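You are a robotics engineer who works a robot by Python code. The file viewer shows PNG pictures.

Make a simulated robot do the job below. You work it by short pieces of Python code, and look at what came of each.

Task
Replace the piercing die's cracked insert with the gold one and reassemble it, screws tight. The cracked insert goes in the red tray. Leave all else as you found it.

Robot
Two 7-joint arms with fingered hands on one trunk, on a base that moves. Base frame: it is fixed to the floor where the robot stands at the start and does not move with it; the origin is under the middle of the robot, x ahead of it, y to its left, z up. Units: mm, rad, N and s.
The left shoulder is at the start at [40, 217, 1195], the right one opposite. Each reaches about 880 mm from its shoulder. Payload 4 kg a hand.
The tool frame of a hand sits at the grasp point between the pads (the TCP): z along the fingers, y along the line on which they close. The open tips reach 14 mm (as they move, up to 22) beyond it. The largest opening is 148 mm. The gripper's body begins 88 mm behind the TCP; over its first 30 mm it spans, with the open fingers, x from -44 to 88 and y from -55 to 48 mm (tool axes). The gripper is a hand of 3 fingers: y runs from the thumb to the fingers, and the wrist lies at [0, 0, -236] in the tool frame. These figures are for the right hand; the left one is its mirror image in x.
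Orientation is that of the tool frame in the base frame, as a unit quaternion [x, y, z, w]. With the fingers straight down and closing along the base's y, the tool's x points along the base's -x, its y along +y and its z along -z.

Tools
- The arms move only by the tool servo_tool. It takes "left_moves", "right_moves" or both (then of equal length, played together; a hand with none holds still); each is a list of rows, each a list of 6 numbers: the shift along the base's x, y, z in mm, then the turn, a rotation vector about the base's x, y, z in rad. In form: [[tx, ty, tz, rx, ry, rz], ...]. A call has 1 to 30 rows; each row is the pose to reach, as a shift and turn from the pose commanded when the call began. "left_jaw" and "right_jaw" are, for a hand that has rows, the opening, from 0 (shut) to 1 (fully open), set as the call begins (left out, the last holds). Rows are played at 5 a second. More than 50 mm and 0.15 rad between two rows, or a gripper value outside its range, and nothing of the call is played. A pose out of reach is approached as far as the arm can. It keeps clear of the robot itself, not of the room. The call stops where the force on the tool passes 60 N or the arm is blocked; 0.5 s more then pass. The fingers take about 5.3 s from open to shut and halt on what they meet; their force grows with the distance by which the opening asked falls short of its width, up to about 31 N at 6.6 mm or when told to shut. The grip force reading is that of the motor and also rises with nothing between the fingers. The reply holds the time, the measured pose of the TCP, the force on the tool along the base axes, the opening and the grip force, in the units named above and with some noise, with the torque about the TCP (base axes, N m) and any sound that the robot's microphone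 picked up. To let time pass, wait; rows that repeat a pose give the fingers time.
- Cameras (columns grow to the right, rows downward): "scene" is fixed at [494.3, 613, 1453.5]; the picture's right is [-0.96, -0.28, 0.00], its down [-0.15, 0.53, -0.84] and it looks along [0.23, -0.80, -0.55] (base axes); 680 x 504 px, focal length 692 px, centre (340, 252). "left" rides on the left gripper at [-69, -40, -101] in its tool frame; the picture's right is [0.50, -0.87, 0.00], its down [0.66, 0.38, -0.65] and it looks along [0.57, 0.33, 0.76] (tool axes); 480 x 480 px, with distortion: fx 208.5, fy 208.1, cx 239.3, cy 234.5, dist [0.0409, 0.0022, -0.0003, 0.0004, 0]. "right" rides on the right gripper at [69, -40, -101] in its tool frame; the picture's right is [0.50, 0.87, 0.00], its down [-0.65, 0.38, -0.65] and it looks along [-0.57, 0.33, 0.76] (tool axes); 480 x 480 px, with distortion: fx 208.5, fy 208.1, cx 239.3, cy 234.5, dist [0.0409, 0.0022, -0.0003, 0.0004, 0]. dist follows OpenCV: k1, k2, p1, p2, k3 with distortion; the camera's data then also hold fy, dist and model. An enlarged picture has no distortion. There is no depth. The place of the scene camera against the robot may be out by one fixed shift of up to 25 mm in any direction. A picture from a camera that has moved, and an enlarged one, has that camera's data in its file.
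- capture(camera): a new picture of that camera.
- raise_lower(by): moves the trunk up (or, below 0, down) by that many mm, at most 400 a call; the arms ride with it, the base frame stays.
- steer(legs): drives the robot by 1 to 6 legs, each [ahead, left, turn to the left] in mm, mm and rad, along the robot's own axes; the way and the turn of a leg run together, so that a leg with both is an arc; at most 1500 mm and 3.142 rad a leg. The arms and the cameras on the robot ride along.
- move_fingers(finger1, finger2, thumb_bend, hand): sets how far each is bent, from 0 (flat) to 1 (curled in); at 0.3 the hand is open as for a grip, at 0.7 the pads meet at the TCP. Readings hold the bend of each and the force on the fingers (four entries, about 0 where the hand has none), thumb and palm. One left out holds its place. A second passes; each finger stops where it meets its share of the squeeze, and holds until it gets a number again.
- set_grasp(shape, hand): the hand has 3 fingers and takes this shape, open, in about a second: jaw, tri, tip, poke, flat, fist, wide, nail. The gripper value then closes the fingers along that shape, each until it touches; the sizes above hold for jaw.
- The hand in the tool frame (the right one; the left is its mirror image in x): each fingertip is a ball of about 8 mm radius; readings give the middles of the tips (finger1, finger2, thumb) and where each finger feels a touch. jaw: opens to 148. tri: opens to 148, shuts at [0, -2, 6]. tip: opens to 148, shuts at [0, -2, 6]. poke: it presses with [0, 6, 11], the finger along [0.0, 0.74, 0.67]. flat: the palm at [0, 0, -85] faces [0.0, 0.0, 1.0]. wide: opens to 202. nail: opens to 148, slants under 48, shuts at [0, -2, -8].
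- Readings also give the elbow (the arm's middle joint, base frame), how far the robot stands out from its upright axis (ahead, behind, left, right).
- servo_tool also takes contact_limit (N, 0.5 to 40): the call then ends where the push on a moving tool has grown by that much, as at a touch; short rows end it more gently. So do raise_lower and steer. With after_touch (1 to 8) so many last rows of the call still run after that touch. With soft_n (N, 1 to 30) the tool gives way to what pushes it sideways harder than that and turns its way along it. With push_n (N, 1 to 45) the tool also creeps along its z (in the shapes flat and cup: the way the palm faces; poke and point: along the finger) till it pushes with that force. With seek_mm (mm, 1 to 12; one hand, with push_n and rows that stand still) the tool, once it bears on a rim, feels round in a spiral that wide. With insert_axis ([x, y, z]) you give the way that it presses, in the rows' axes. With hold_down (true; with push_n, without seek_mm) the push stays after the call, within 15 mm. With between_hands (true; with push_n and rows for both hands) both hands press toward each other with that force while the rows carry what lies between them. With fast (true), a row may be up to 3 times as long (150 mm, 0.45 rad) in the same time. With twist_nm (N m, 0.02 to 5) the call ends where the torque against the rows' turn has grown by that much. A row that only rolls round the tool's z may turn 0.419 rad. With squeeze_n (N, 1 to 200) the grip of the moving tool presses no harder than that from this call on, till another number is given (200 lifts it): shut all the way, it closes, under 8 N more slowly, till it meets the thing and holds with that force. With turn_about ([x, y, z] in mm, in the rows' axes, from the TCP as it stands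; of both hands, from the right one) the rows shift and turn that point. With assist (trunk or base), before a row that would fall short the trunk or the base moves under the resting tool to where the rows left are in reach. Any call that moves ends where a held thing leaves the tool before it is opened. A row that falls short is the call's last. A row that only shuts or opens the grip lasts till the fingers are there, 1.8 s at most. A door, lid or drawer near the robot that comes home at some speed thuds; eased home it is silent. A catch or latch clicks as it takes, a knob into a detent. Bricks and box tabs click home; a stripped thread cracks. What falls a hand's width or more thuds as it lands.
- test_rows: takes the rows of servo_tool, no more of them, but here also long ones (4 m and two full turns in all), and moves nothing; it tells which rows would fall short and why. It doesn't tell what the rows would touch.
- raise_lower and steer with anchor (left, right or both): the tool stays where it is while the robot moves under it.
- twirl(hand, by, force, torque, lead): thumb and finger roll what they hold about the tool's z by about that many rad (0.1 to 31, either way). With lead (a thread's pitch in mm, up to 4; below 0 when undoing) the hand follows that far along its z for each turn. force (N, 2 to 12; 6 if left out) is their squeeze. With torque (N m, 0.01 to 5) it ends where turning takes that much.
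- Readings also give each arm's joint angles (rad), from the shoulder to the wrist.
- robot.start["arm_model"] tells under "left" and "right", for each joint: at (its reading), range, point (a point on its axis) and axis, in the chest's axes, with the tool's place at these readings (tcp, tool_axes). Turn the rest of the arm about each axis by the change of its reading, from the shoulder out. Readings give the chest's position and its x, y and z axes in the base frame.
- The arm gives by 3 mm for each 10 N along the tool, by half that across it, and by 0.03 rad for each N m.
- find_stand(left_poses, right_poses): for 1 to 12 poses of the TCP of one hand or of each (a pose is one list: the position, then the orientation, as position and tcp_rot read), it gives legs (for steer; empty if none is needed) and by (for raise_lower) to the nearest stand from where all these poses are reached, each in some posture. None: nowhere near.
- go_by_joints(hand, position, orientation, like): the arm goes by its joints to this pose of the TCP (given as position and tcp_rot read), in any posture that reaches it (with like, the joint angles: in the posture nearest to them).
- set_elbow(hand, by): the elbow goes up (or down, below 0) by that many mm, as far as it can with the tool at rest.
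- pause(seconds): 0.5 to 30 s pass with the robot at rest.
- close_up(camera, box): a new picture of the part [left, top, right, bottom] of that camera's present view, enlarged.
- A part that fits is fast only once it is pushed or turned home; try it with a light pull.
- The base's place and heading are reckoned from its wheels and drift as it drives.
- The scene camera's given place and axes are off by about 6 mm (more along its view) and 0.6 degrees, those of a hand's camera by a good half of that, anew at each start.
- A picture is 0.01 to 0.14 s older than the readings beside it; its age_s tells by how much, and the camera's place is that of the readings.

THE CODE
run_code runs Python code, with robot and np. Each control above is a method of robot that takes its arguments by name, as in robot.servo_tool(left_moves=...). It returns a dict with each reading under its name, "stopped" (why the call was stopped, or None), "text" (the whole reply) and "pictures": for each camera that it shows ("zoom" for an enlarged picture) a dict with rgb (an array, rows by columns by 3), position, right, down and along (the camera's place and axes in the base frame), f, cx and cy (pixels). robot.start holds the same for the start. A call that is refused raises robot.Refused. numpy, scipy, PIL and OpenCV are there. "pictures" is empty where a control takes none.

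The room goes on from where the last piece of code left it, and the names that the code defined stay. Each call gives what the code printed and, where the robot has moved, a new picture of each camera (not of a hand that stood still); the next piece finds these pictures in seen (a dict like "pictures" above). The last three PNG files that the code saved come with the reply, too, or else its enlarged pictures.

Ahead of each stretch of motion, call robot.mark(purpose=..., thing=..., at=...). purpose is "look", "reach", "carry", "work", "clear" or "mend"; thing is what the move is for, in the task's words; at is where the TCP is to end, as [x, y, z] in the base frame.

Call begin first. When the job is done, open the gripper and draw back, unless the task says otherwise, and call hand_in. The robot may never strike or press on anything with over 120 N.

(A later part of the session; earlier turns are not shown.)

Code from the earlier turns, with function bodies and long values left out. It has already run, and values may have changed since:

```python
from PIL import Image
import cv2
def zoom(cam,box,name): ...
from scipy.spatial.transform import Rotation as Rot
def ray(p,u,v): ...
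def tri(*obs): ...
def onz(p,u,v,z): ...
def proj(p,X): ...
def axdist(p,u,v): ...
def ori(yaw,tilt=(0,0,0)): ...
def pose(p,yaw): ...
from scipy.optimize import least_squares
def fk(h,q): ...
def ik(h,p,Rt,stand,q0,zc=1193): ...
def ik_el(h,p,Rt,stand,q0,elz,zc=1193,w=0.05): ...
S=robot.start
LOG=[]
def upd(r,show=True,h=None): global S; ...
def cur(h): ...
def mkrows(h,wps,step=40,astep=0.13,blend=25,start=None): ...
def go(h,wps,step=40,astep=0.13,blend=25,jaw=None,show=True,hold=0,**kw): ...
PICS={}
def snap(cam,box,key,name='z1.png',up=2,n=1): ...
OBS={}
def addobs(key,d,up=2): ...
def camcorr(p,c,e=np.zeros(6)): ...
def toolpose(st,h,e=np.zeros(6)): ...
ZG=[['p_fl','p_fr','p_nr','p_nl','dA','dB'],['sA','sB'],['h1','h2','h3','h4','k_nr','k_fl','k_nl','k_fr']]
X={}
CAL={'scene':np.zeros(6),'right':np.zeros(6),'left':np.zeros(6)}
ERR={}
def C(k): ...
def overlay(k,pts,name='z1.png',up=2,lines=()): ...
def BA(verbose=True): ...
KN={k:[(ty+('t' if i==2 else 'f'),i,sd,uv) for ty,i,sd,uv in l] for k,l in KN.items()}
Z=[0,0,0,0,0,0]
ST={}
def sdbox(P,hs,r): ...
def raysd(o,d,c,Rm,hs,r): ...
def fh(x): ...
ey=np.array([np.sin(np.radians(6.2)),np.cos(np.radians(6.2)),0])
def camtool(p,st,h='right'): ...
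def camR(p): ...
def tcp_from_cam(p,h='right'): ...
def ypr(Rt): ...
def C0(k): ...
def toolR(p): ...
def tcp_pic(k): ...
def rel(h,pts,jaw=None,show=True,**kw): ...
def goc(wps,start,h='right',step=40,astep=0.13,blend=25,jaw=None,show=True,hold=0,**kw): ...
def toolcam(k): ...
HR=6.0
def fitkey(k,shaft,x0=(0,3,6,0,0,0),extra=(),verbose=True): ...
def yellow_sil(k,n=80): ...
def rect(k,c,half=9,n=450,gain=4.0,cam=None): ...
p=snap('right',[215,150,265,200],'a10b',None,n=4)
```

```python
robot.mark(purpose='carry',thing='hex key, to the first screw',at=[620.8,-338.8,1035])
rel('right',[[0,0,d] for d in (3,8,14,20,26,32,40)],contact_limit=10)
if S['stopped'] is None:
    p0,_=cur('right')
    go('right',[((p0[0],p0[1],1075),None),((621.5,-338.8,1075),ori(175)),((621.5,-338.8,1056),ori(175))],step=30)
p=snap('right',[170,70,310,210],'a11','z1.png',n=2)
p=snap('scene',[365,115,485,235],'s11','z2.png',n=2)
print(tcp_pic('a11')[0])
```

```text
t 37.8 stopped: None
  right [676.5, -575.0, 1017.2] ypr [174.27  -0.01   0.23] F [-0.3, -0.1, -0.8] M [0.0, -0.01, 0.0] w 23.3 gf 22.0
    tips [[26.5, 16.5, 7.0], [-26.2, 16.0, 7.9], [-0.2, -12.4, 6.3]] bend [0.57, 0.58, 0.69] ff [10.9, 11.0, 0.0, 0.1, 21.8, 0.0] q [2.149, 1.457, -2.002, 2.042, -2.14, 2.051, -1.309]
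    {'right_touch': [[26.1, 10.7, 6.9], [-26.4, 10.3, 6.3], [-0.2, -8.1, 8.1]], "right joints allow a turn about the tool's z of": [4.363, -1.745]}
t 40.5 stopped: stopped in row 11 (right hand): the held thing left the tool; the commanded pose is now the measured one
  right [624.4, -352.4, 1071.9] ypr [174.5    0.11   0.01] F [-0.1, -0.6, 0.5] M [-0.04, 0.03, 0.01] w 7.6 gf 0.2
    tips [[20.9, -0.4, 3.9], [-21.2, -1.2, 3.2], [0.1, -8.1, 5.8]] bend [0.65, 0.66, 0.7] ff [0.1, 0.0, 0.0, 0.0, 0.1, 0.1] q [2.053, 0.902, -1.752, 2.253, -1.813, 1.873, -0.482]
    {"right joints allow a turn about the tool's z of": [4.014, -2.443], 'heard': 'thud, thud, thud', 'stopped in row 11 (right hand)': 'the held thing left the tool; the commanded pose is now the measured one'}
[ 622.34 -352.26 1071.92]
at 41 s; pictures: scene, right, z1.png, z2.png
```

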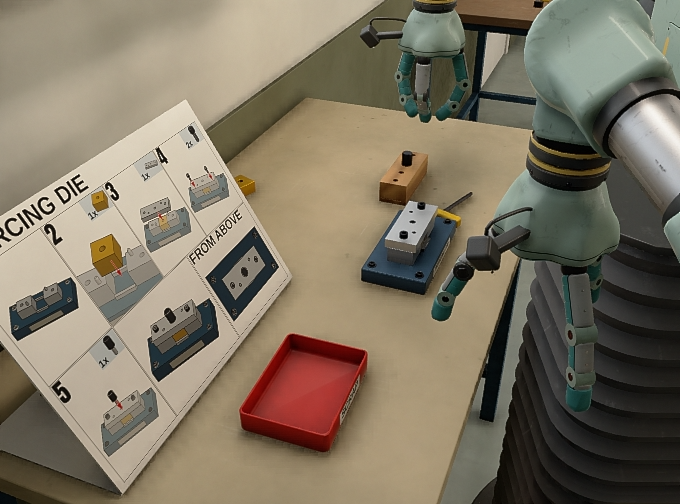

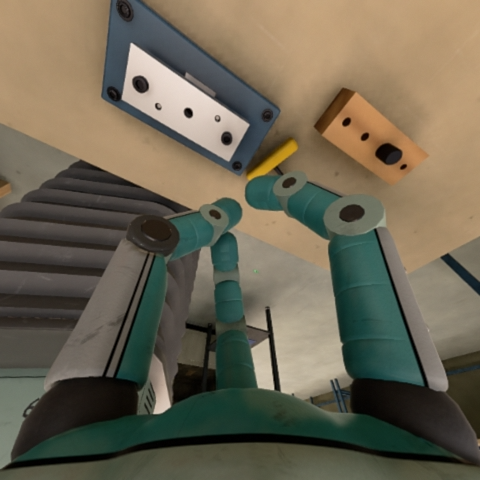

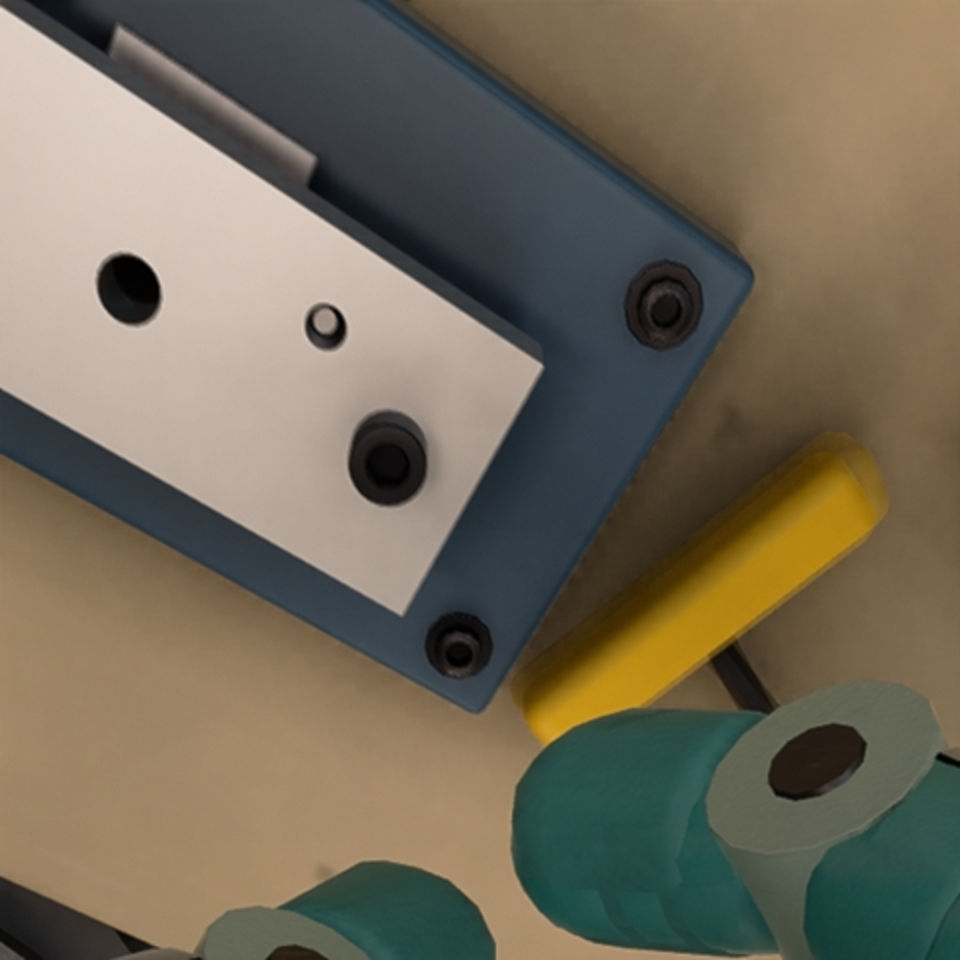

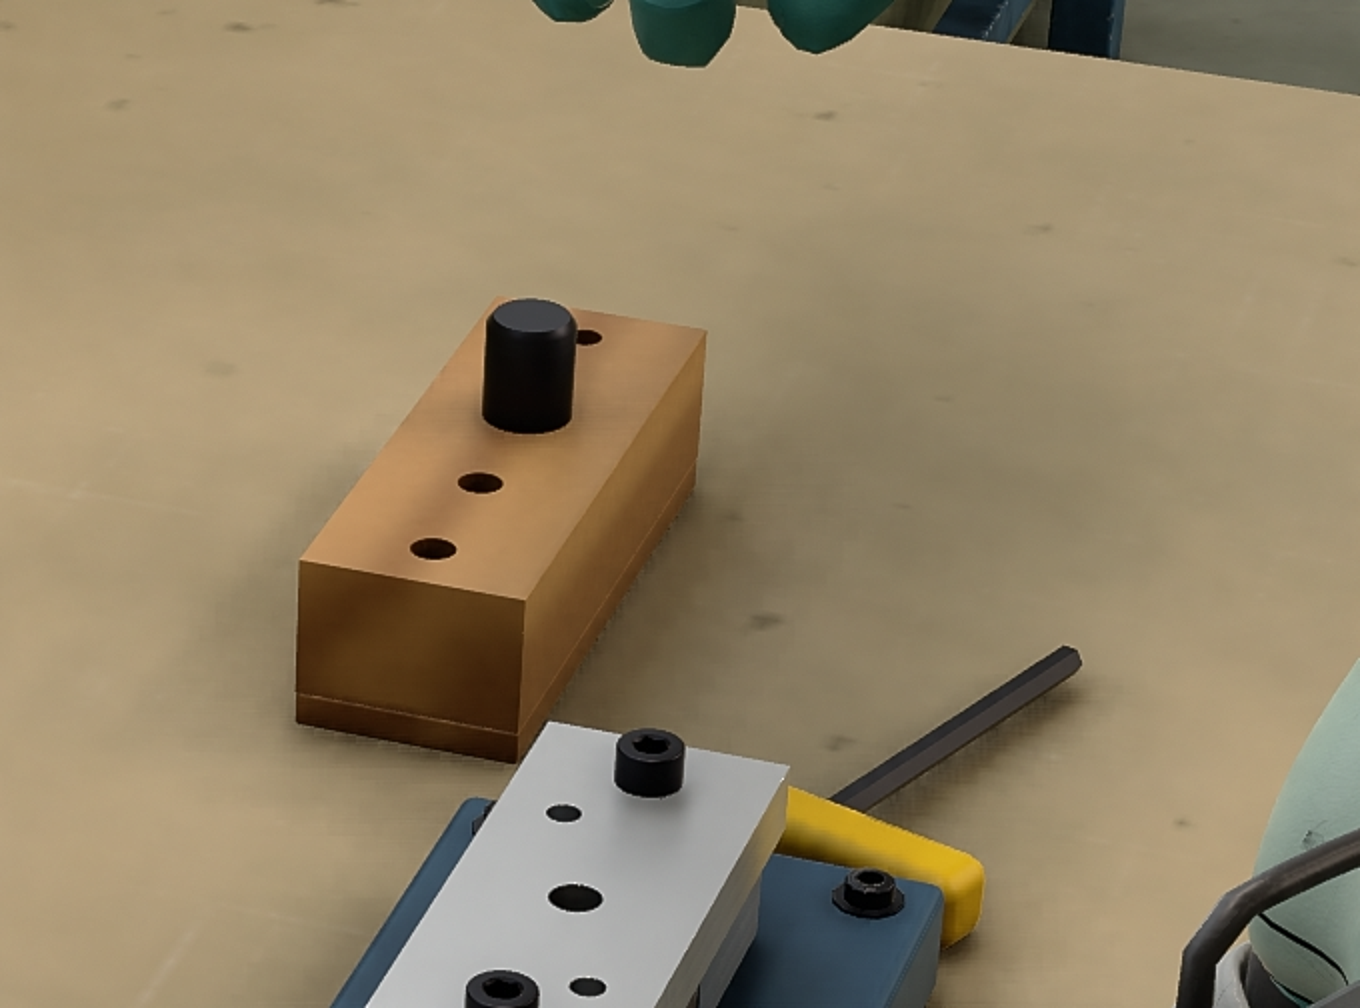

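```python
p=snap('right',[200,100,360,260],'a12','z1.png',n=2)
p=snap('scene',[390,150,503,263],'s12','z2.png',n=2)
p=snap('right',[90,0,440,350],'a12w','z3.png',n=2)
for l in LOG[-2:]: print(l['text'])
```

```text
time: 37.8
left_position: [448.3, 127.9, 1078.5]
left_tcp_rot: [-0.68, 0.733, 0.001, 0.001]
left_force: [0.6, 0.9, 0.9]
left_moment: [-0.01, 0.01, -0.03]
left_gripper_width: 147.8
left_finger_force: 0.1
left_shape: jaw
left_bend: [0.3, 0.3, 0.3]
left_finger forces: [0.1, 0.0, 0.0, 0.1, 0.1, 0.0]
left_fingertips: [[-70.5, 40.3, 6.2], [71.3, 40.7, 6.0], [-0.3, -81.9, 6.4]]
left_joint angles: [1.682, 1.117, -1.206, 2.354, -2.087, 2.363, 0.066]
left_elbow: [282.3, 339.9, 1226.1]
right_position: [676.5, -575.0, 1017.2]
right_tcp_rot: [0.999, -0.05, 0.0, -0.002]
right_force: [-0.3, -0.1, -0.8]
right_moment: [0.0, -0.01, 0.0]
right_gripper_width: 23.3
right_finger_force: 22.0
right_shape: fingers
right_bend: [0.57, 0.58, 0.69]
right_finger forces: [10.9, 11.0, 0.0, 0.1, 21.8, 0.0]
right_fingertips: [[26.5, 16.5, 7.0], [-26.2, 16.0, 7.9], [-0.2, -12.4, 6.3]]
right_touch: [[26.1, 10.7, 6.9], [-26.4, 10.3, 6.3], [-0.2, -8.1, 8.1]]
right_joint angles: [2.149, 1.457, -2.002, 2.042, -2.14, 2.051, -1.309]
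right_elbow: [470.8, -762.9, 1222.5]
right joints allow a turn about the tool's z of: [4.363, -1.745]
trunk travel left (down, up): [-366.0, 139.0]
robot x, y, heading: [213.4, -236.4, 0.273]
stands out: [463.0, 276.0, 600.0, 646.0]
chest position: [215.3, -234.9, 1194.3]
chest axes: [[0.9632, 0.2686, -0.0031], [-0.2686, 0.9632, 0.0006], [0.0031, 0.0002, 1.0]]
time: 40.5
left_position: [446.8, 127.9, 1077.4]
left_tcp_rot: [-0.679, 0.734, 0.001, 0.0]
left_force: [0.1, -0.9, -0.1]
left_moment: [0.02, -0.01, 0.0]
left_gripper_width: 147.8
left_finger_force: 0.2
left_shape: jaw
left_bend: [0.3, 0.3, 0.3]
left_finger forces: [0.1, 0.1, 0.0, 0.0, 0.0, 0.1]
left_fingertips: [[-70.5, 40.3, 6.2], [71.3, 40.7, 6.0], [-0.3, -81.9, 6.4]]
left_joint angles: [1.682, 1.119, -1.204, 2.356, -2.086, 2.363, 0.068]
left_elbow: [282.3, 339.9, 1226.1]
right_position: [624.4, -352.4, 1071.9]
right_tcp_rot: [0.999, -0.048, -0.001, 0.0]
right_force: [-0.1, -0.6, 0.5]
right_moment: [-0.04, 0.03, 0.01]
right_gripper_width: 7.6
right_finger_force: 0.2
right_shape: fingers
right_bend: [0.65, 0.66, 0.7]
right_finger forces: [0.1, 0.0, 0.0, 0.0, 0.1, 0.1]
right_fingertips: [[20.9, -0.4, 3.9], [-21.2, -1.2, 3.2], [0.1, -8.1, 5.8]]
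right_joint angles: [2.053, 0.902, -1.752, 2.253, -1.813, 1.873, -0.482]
right_elbow: [596.2, -633.6, 1304.5]
right joints allow a turn about the tool's z of: [4.014, -2.443]
trunk travel left (down, up): [-366.0, 139.0]
robot x, y, heading: [213.4, -236.4, 0.273]
stands out: [471.0, 276.0, 601.0, 553.0]
chest position: [215.4, -234.2, 1194.6]
chest axes: [[0.9633, 0.2686, -0.0033], [-0.2686, 0.9633, 0.0001], [0.0032, 0.0008, 1.0]]
heard: thud, thud, thud
stopped in row 11 (right hand): the held thing left the tool; the commanded pose is now the measured one
at 41 s; pictures: z1.png, z2.png, z3.png
```

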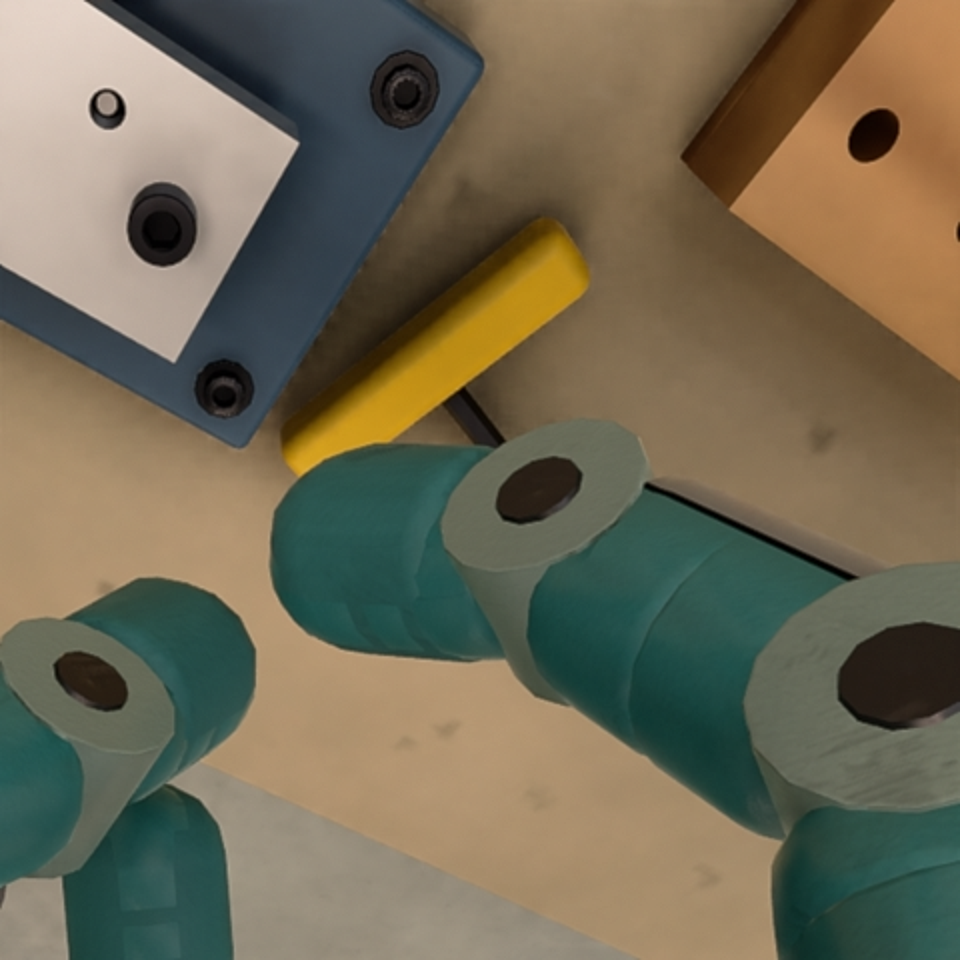

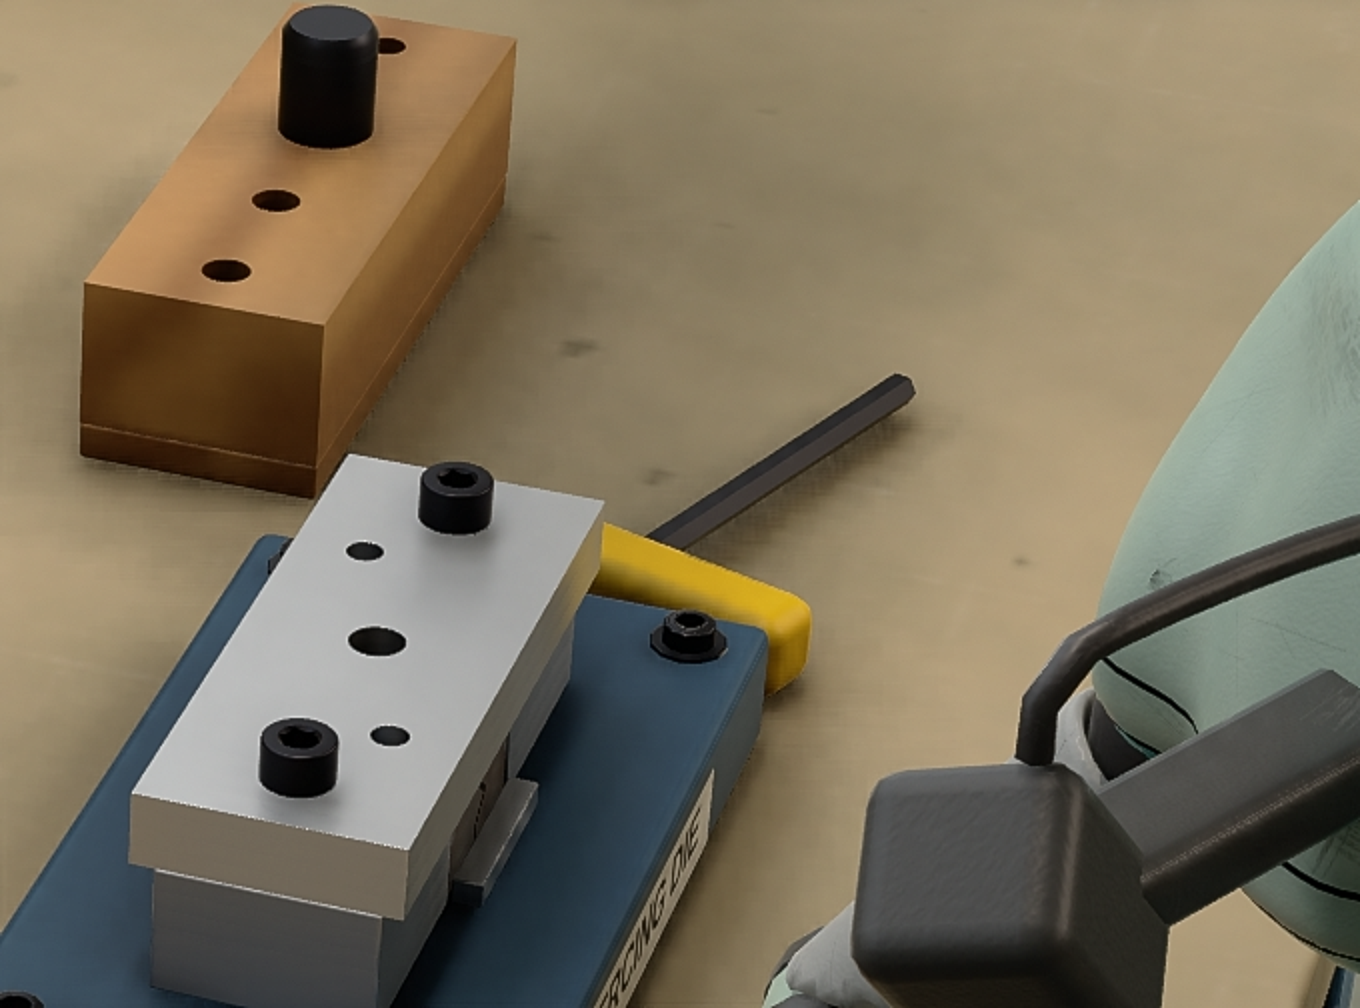

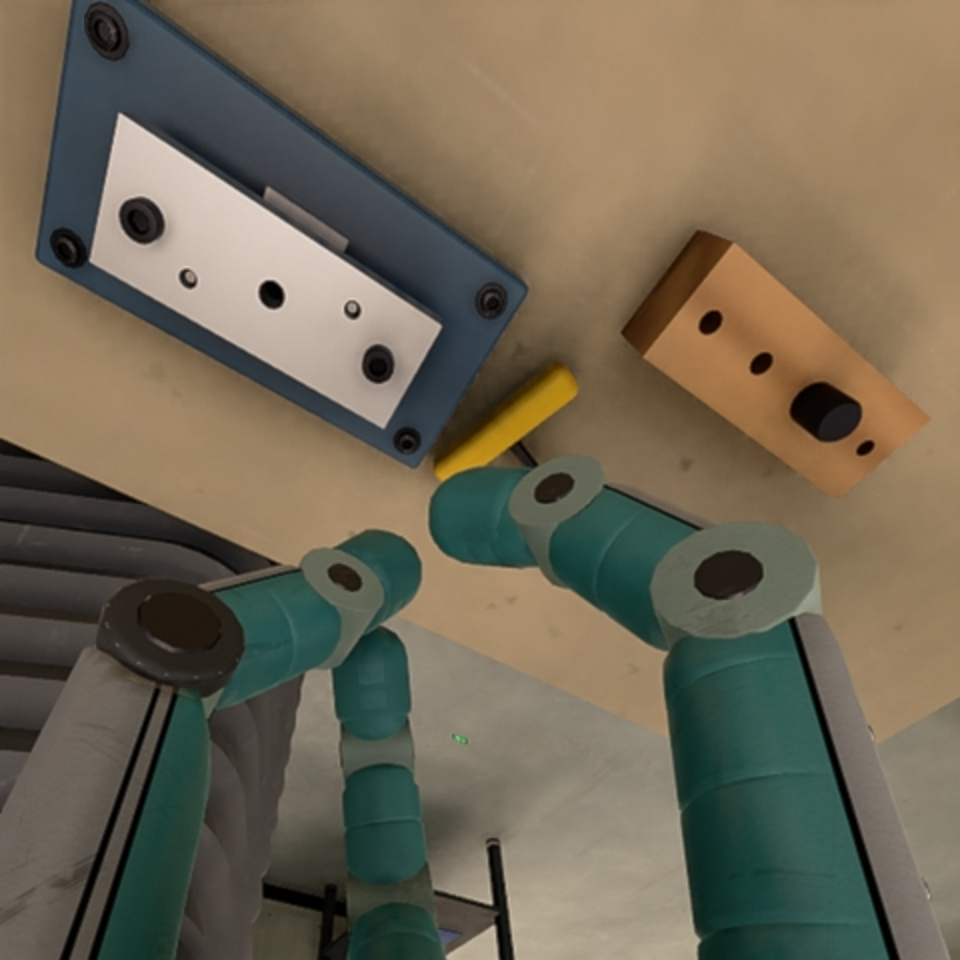

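```python
addobs('a12w',dict(p_nl=(119,113),p_nr=(88,262),p_fl=(442,326),p_fr=(385,428),sA=(140,221),sB=(378,366),dA=(188,278),dB=(352.5,309),ph=(271.5,294),h1=(710,322),h2=(761.5,363),h4=(865,448),k_nl=(733,242),k_nr=(644,355),k_fl=(931,419),k_fr=(839,498)))
addobs('a12',dict(p_fl=(299,143),p_fr=(176,363),sB=(162,230),dB=(107,108),h1=(873.5,135),k_nr=(730,208),k_nrb=(681,158)))
addobs('s12',dict(k_nrb=(314,497),p_fl=(349,454),p_fr=(604,501)))
import inspect
def BA(verbose=True):
    names=sorted({n for k,n in OBS});keys=sorted({k for k,n in OBS}|set(KN))
    hk=lambda k:(PICS[k]['S']['time'],'left' if PICS[k]['cam']=='left' else 'right')
    ts=sorted({hk(k) for k in keys if PICS[k]['cam']!='scene'})
    for n in names:
        if n not in X:
            k=[k for k,m in OBS if m==n][0];X[n]=onz(PICS[k],*OBS[k,n],895)
    x0=np.r_[CAL['scene'],CAL['right'],CAL['left'],np.concatenate([ERR.get(t,np.zeros(6)) for t in ts]),np.concatenate([X[n] for n in names])]
    o1=18+6*len(ts);c0=CAL['right'][:3].copy()
    def un(x):
        return {'scene':x[:6],'right':x[6:12],'left':x[12:18]},{t:x[18+6*i:24+6*i] for i,t in enumerate(ts)},{n:x[o1+3*i:o1+3+3*i] for i,n in enumerate(names)}
    def f(x,rep=False):
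        Cc,E,P=un(x);res=[Cc['scene']/np.r_[[15]*3,[.009]*3],(Cc['right']-np.r_[c0,0,0,0])/np.r_[[.05]*3,[.004]*3],Cc['left']/np.r_[[2.2]*3,[.004]*3]]
        for t in ts: res.append(E[t]/np.r_[[.9]*3,[.0018]*3])
        for n in names: res.append([(P[n][2]-895)/200])
        cams={k:camcorr(PICS[k],Cc[PICS[k]['cam']],E.get(hk(k),np.zeros(6))) for k in keys}
        for (k,n),uv in OBS.items():
            d=proj(cams[k],P[n])-uv;res.append(d/0.45)
            if rep and np.abs(d).max()>1.0:print('  res',k,n,d)
        for g in ZG:
            z=np.array([P[n][2] for n in g if n in P])
            if len(z)>1:res.append((z-z.mean())/0.1)
        return np.concatenate(res)
    s=least_squares(f,x0,x_scale='jac',max_nfev=12)
    Cc,E,P=un(s.x);CAL.update(Cc);ERR.update(E);X.update(P);f(s.x,True)
    sd=np.sqrt(np.diag(np.linalg.inv(s.jac.T@s.jac)));Cs,_,Ps=un(sd)
    if verbose:
        print('cost',round(s.cost,1))
        for k in Cc:print(k,Cc[k][:3],np.degrees(Cc[k][3:]),'+-',Cs[k][:3])
        for t in ts:print(t,E[t]*[1,1,1,57,57,57])
        for n in names:print(n,P[n],Ps[n])
BA()
for a,b in [('p_fl','p_nl'),('p_fl','p_fr'),('sA','sB'),('k_nl','k_fl'),('k_nl','k_nr'),('h1','h2'),('h2','h3'),('h3','h4')]:print(a,b,np.linalg.norm(X[a]-X[b]).round(2))
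T=X['k_nrb'][2]
rs=[ray(C('a12'),*q) for q in yellow_sil('a12',50)]+[ray(C('s12'),u/2,v/2) for u,v in [(610,525),(700,557),(795,593),(810,610),(808,660),(798,679),(772,693)]]
sh=[ray(C('a12'),455/2,397/2),ray(C('a12'),488/2,443/2),ray(C('s12'),668/2,543/2),ray(C('s12'),903/2,386/2)]
def f(x):
    Rm=Rot.from_euler('xyz',x[3:6],degrees=True).as_matrix();a=Rm[:,1]
    return np.r_[[raysd(o,d,x[:3],Rm,np.array([42.6,9.1,9.1]),HR) for o,d in rs],[3*(o-x[:3])@np.cross(d,a)/np.linalg.norm(np.cross(d,a)) for o,d in sh]]
s=least_squares(f,[597,-412,862,3,0,-27],loss='soft_l1',f_scale=.4);print(s.x,np.abs(s.fun).max());KL=s.x
Rm=Rot.from_euler('xyz',KL[3:6],degrees=True).as_matrix()
for l in (100,105,110,115):print(l,KL[:3]-Rm[:,1]*l,proj(C('s12'),KL[:3]-Rm[:,1]*l)*2)
```

```text
res a2 sB [0.84 1.04]
cost 58.5
scene [-10.66   9.67  14.02] [ 0.2  -0.08 -0.31] +- [3.4  4.64 2.46]
right [-2.55  1.27  0.25] [-0.2   0.   -0.02] +- [0.05 0.05 0.05]
left [-0. -0.  0.] [ 0.  0. -0.] +- [2.2 2.2 2.2]
(11.3, 'right') [ 0.31  0.36  0.53  0.02 -0.01 -0.04]
(13.2, 'right') [-0.2   0.2   0.48  0.   -0.05 -0.01]
(15.3, 'right') [-0.35 -0.16 -0.11  0.01 -0.01 -0.04]
(20.1, 'right') [ 0.39 -0.37  0.42  0.05  0.    0.11]
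(23.8, 'right') [-0.15  0.19 -1.13 -0.04 -0.02 -0.04]
(40.5, 'right') [ 0.05 -0.25 -0.24 -0.07 -0.06  0.02]
dA [ 617.29 -262.1   914.68] [0.64 0.72 0.97]
dB [ 633.17 -322.27  914.7 ] [0.53 0.52 0.97]
h1 [ 687.04 -464.42  891.6 ] [0.55 0.58 1.06]
h2 [ 683.66 -497.22  891.61] [0.62 0.69 1.06]
h3 [ 679.83 -532.85  891.63] [0.69 0.82 1.06]
h4 [ 675.23 -574.58  891.62] [0.79 1.01 1.06]
k_fl [ 698.75 -590.7   891.54] [0.82 1.08 1.07]
k_fr [ 649.25 -585.96  891.55] [0.84 1.1  1.06]
k_nl [ 713.1  -452.25  891.57] [0.55 0.56 1.06]
k_nr [ 663.93 -447.18  891.58] [0.54 0.53 1.06]
k_nrb [ 663.87 -447.55  852.29] [0.56 0.63 1.26]
p_fl [ 642.39 -356.48  914.64] [0.49 0.46 0.97]
p_fr [ 594.82 -351.39  914.75] [0.61 0.52 0.97]
p_nl [ 655.54 -232.93  914.57] [0.64 0.81 0.97]
p_nr [ 607.68 -227.86  914.74] [0.72 0.86 0.98]
ph [ 625.33 -292.39  914.67] [0.59 0.64 0.97]
punch [ 625.14 -292.41  938.39] [0.57 0.61 0.89]
sA [ 630.12 -245.76  922.36] [0.65 0.77 0.94]
sB [ 620.18 -338.92  922.36] [0.54 0.5  0.95]
p_fl p_nl 124.24
p_fl p_fr 47.84
sA sB 93.69
k_nl k_fl 139.19
k_nl k_nr 49.44
h1 h2 32.97
h2 h3 35.84
h3 h4 41.98
[ 599.86 -415.83  860.44    1.47    1.01  -24.16] 2.964817461273705
100 [ 558.91 -507.03  857.88] [878.62 401.68]
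105 [ 556.86 -511.59  857.75] [891.32 393.14]
110 [ 554.81 -516.15  857.62] [903.95 384.63]
115 [ 552.77 -520.71  857.5 ] [916.51 376.17]
at 41 s; pictures: none, as the robot has not moved
```

```python
T=852.0
b1,b2=onz(C('a12'),484/2,65/2,873),onz(C('a12'),243/2,448/2,873);print(b1,b2)
u=np.array([np.sin(np.radians(KL[5])),-np.cos(np.radians(KL[5])),0]);Hc=KL[:3].copy()
wall=lambda P:float(((b1+b2)/2-P)@ey)
print('gap',wall(Hc-9*u))
th=Hc-9*u; th=th+u*(11-wall(th))/(-u@ey); G0=th+32.5*u; print(th,G0)
RK=ori(180+KL[5])
def horiz(az):
    z=np.array([np.cos(np.radians(az)),np.sin(np.radians(az)),0]);y=np.array([0,0,-1.]);return Rot.from_matrix(np.array([np.cross(y,z),y,z]).T)
stand=(213.4,-236.4,15.6)
for az in (65,45,25,5):
    for ezz in (1100,1200):
        q,e,el=ik_el('right',(675,-574,965),horiz(az),stand,np.array(S['right_joint angles']),ezz,w=0.02);print(az,q,round(e,1),el)
robot.mark(purpose='mend',thing='fallen hex key',at=[float(G0[0]),float(G0[1]),867])
go('right',[((G0[0],G0[1],935),RK),((G0[0],G0[1],900),RK)],step=22,jaw=0.30)
p=snap('right',[120,90,360,330],'a13','z1.png',n=2)
p=snap('scene',[390,150,503,263],'s13','z2.png',n=2)
print(tcp_pic('a13')[0])
```

```text
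[ 663.21 -390.98  873.  ] [ 565.64 -380.78  873.  ]
gap 22.7904409019952
[ 608.61 -396.31  860.44] [ 595.31 -425.97  860.44]
65 [ 2.56  2.23 -2.57  1.58 -0.9   1.41 -2.07] 0.1 [ 295.3  -747.89 1005.81]
65 [ 2.56  2.22 -2.57  1.58 -0.9   1.41 -2.07] 0.3 [ 295.19 -748.15 1006.24]
45 [ 2.02  2.08 -2.56  1.89 -2.68 -0.77  0.97] 0.0 [ 260.83 -785.14 1100.  ]
45 [ 1.09  1.75 -2.11  1.89 -1.86 -1.16  0.47] 0.0 [ 360.46 -795.98 1200.  ]
25 [ 2.18  2.38 -2.57  2.16 -2.79 -0.23  0.66] 0.2 [ 190.05 -739.44 1028.02]
25 [ 2.18  2.38 -2.57  2.16 -2.77 -0.23  0.65] 0.4 [ 190.37 -740.17 1029.13]
5 [ 2.33  2.57 -2.54  2.32 -2.86  0.22  0.42] 28.8 [ 171.72 -692.55  971.67]
5 [ 2.33  2.57 -2.54  2.32 -2.86  0.22  0.42] 28.8 [ 171.69 -692.56  971.7 ]
t 43.5 stopped: None
  right [594.0, -427.0, 899.6] ypr [156.1    0.22   0.05] F [0.7, 0.2, -0.2] M [0.02, 0.0, -0.06] w 43.1 gf 0.1
    tips [[26.0, 14.7, 6.2], [-25.5, 14.9, 5.4], [0.5, -29.7, 5.8]] bend [0.58, 0.58, 0.59] ff [0.1, 0.0, 0.0, 0.0, 0.1, 0.0] q [1.653, 1.159, -1.927, 2.445, -2.255, 1.63, -0.068]
    {"right joints allow a turn about the tool's z of": [3.665, -3.142]}
[ 591.69 -427.38  898.99]
at 44 s; pictures: scene, right, z1.png, z2.png
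```

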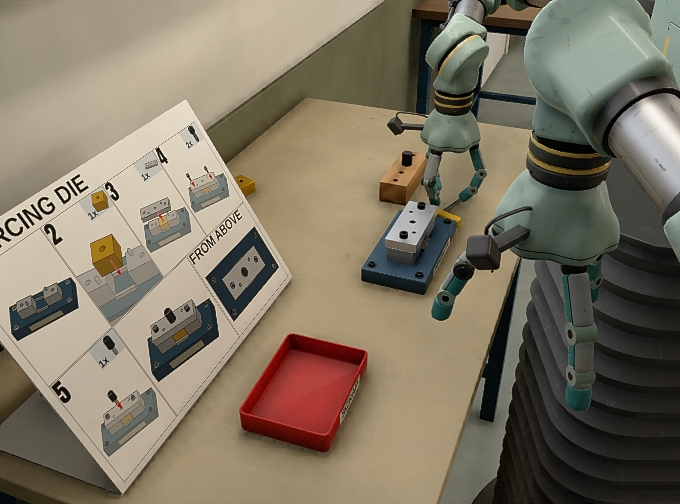

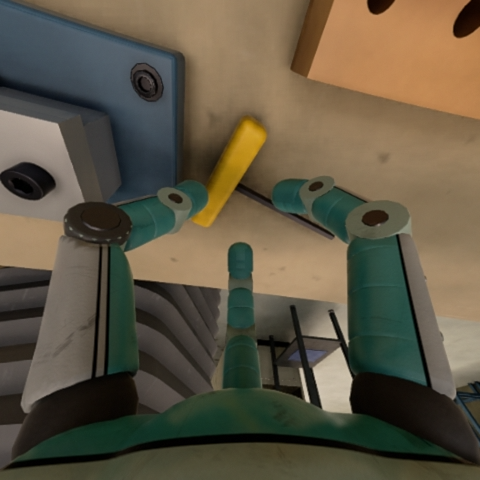

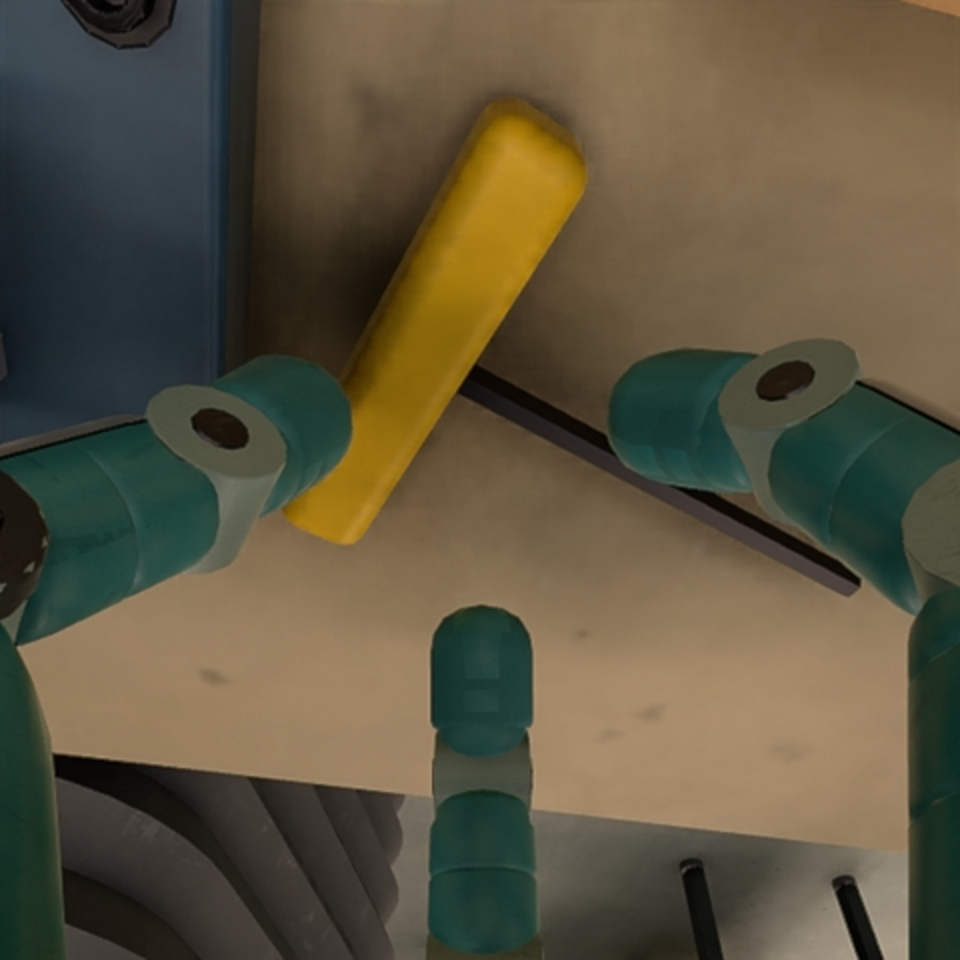

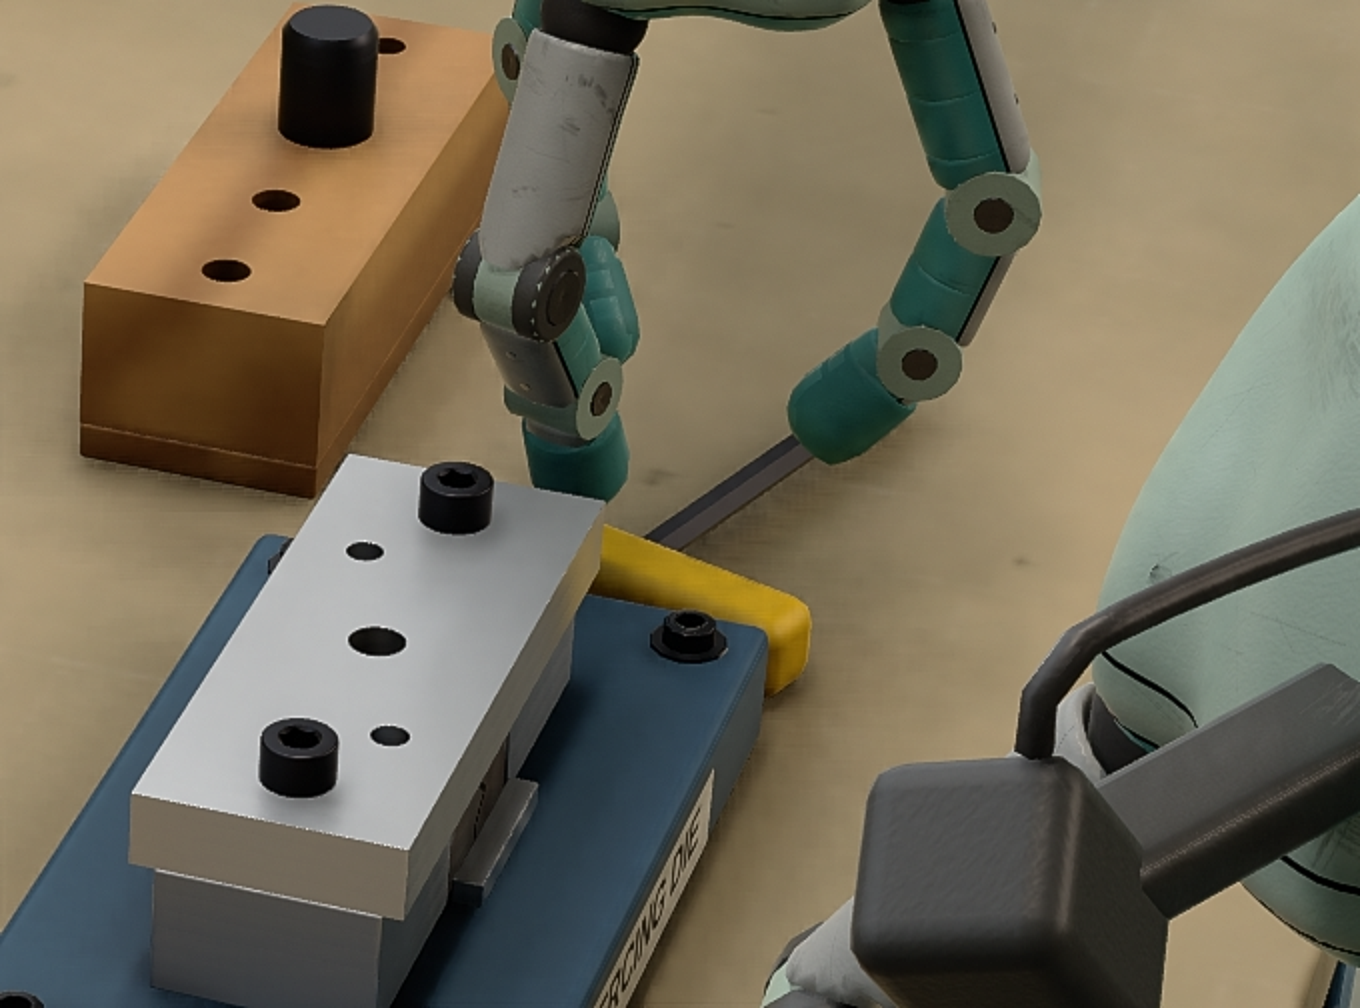

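```python
c=C0('a13');t,Rt=tcp_pic('a13')
rs=[ray(c,*q) for q in yellow_sil('a13',60)]
sh=[ray(c,475/2,383/2),ray(c,852/2,585/2)]
def f(x):
    Rm=Rot.from_euler('xyz',x[3:6],degrees=True).as_matrix();a=Rm[:,1]
    return np.r_[[raysd(o,d,x[:3],Rm,np.array([42.6,9.1,9.1]),HR)+.15 for o,d in rs],[3*(o-x[:3])@np.cross(d,a)/np.linalg.norm(np.cross(d,a)) for o,d in sh],x[4]*2,(x[3]-3.1)]
s=least_squares(f,KL,loss='soft_l1',f_scale=.4);print(s.x,np.abs(s.fun).max(),t,ypr(Rt),'in tool',Rt.inv().apply(s.x[:3]-t));KL2=s.x
w1,w2=onz(c,261/2,5/2,s.x[2]-9),onz(c,248/2,350/2,s.x[2]-9);print(w1,w2,'thumb sphere to wall',(w2-(t+Rt.apply([0,-32.5,6])))@ey,'gap',(w2-(s.x[:3]-9*u))@ey)
for az in (65,80):
    rows=mkrows('right',[((600,-440,990),None),((675,-574,1030),horiz(az))],astep=0.145)
    print(len(rows),robot.test_rows(right_moves=rows)['text'])
```

```text
[ 599.37 -415.66  858.89    1.06    0.16  -24.97] 2.0412326399668945 [ 591.69 -427.38  898.99] [156.08   0.25   0.06] in tool [  2.45 -13.85  40.07]
[ 647.49 -389.55  849.89] [ 592.   -383.8   849.89] thumb sphere to wall 12.399254855111536 gap 22.323898012926477
15 every row is in reach
right fingertips at the last pose, as now bent (base frame): [[702.0, -579.0, 1015.0], [655.0, -557.0, 1015.0], [678.0, -568.0, 1060.0]]
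15 every row is in reach
right fingertips at the last pose, as now bent (base frame): [[702.0, -572.0, 1015.0], [651.0, -563.0, 1015.0], [677.0, -567.0, 1060.0]]
at 44 s; pictures: scene
```

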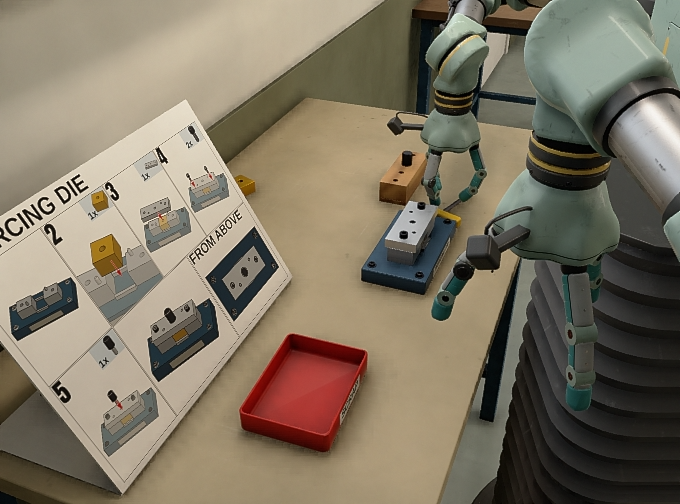

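```python
lat=Rt.apply([2.4,-0.2,0])
rel('right',[list(lat+[0,0,-d])+[0,0,-0.012] for d in (3,8,14,20,25,29,32,34,36,37)],contact_limit=2.5)
p=snap('right',[120,90,360,330],'a14','z1.png',n=2)
print(tcp_pic('a14')[0])
```

```text
t 45.9 stopped: stopped in row 9 (right hand): the force on the tool changed by as much as was asked; the commanded pose now lies on the row's line, as far along as the tool got
  right [595.9, -426.7, 867.2] ypr [155.4    0.2    0.16] F [-0.7, -0.9, 0.8] M [0.02, -0.03, 0.0] w 44.4 gf 0.1
    tips [[26.0, 14.7, 6.2], [-25.5, 14.9, 5.4], [0.5, -29.7, 5.8]] bend [0.58, 0.58, 0.58] ff [0.1, 0.1, 0.0, 0.1, 0.7, 0.1] q [1.595, 1.14, -1.988, 2.407, -2.318, 1.546, -0.017]
    {'right_touch': [None, None, [-1.9, -44.7, -6.4]], "right joints allow a turn about the tool's z of": [3.665, -3.142], 'stopped in row 9 (right hand)': "the force on the tool changed by as much as was asked; the commanded pose now lies on the row's line, as far along as the tool got"}
[ 594.94 -428.98  867.83]
at 46 s; pictures: scene, right, z1.png
```

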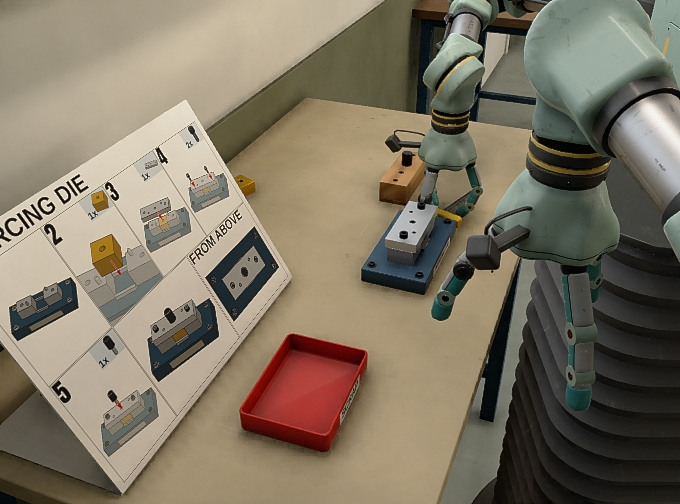

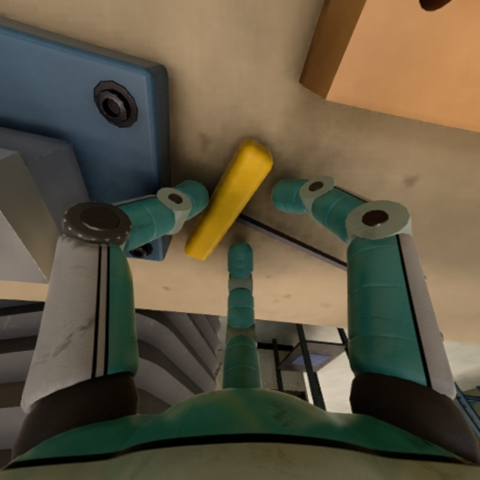

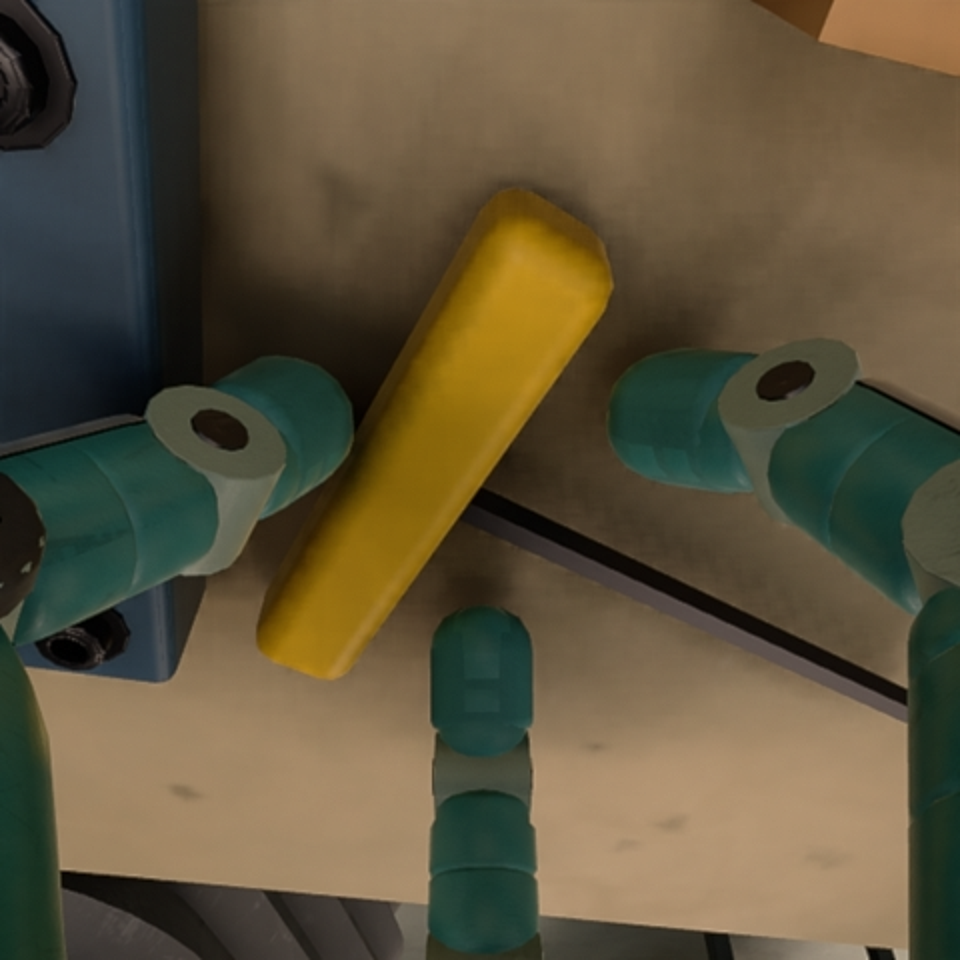

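```python
rel('right',[u*1.5+[0,0,-.5],u*2.2+[0,0,-1.5],u*2.4+[0,0,-2.5],u*2.5+[0,0,-3.5],u*2.5+[0,0,-4.5],u*2.5+[0,0,-5.5]],contact_limit=2.5)
if S['right_position'][2]<868:
    rel('right',[Z,Z,Z],jaw=0,squeeze_n=7)
p=snap('right',[120,90,360,330],'a15','z1.png',n=2)
p=snap('scene',[390,150,503,263],'s15','z2.png',n=2)
print(tcp_pic('a15')[0])
```

```text
t 47.4 stopped: stopped in row 5 (right hand): the force on the tool changed by as much as was asked; the commanded pose now lies on the row's line, as far along as the tool got
  right [596.4, -429.3, 864.9] ypr [155.4    0.11   0.02] F [-0.1, -1.2, 1.2] M [-0.01, -0.06, -0.02] w 44.5 gf 0.1
    tips [[26.0, 14.7, 6.2], [-25.5, 14.9, 5.4], [0.5, -29.7, 5.8]] bend [0.58, 0.58, 0.58] ff [0.2, 0.0, 0.0, 0.0, 0.7, 0.0] q [1.59, 1.145, -1.991, 2.407, -2.325, 1.543, -0.021]
    {'right_touch': [None, None, [-1.7, -46.7, -9.2]], "right joints allow a turn about the tool's z of": [3.665, -3.142], 'stopped in row 5 (right hand)': "the force on the tool changed by as much as was asked; the commanded pose now lies on the row's line, as far along as the tool got"}
t 49.5 stopped: None
  right [596.3, -429.3, 864.6] ypr [155.4    0.11   0.02] F [-0.7, 0.4, 0.3] M [-0.03, -0.01, -0.07] w 23.7 gf 7.7
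    tips [[9.6, 8.2, 3.8], [-12.2, 7.6, 3.6], [0.3, -22.8, 6.4]] bend [0.68, 0.67, 0.62] ff [4.1, 3.5, 0.0, 0.0, 7.3, 0.0] q [1.588, 1.145, -1.991, 2.407, -2.325, 1.543, -0.021]
    {'left_mean force': [0.14, 0.07, 0.22], 'right_mean force': [0.23, -0.17, 0.67], 'right_touch': [[9.7, 2.4, 4.0], [-12.1, 3.6, 4.4], [0.2, -16.3, 4.9]], "right joints allow a turn about the tool's z of": [3.665, -3.142]}
[ 594.41 -429.67  865.7 ]
at 50 s; pictures: scene, right, z1.png, z2.png
```

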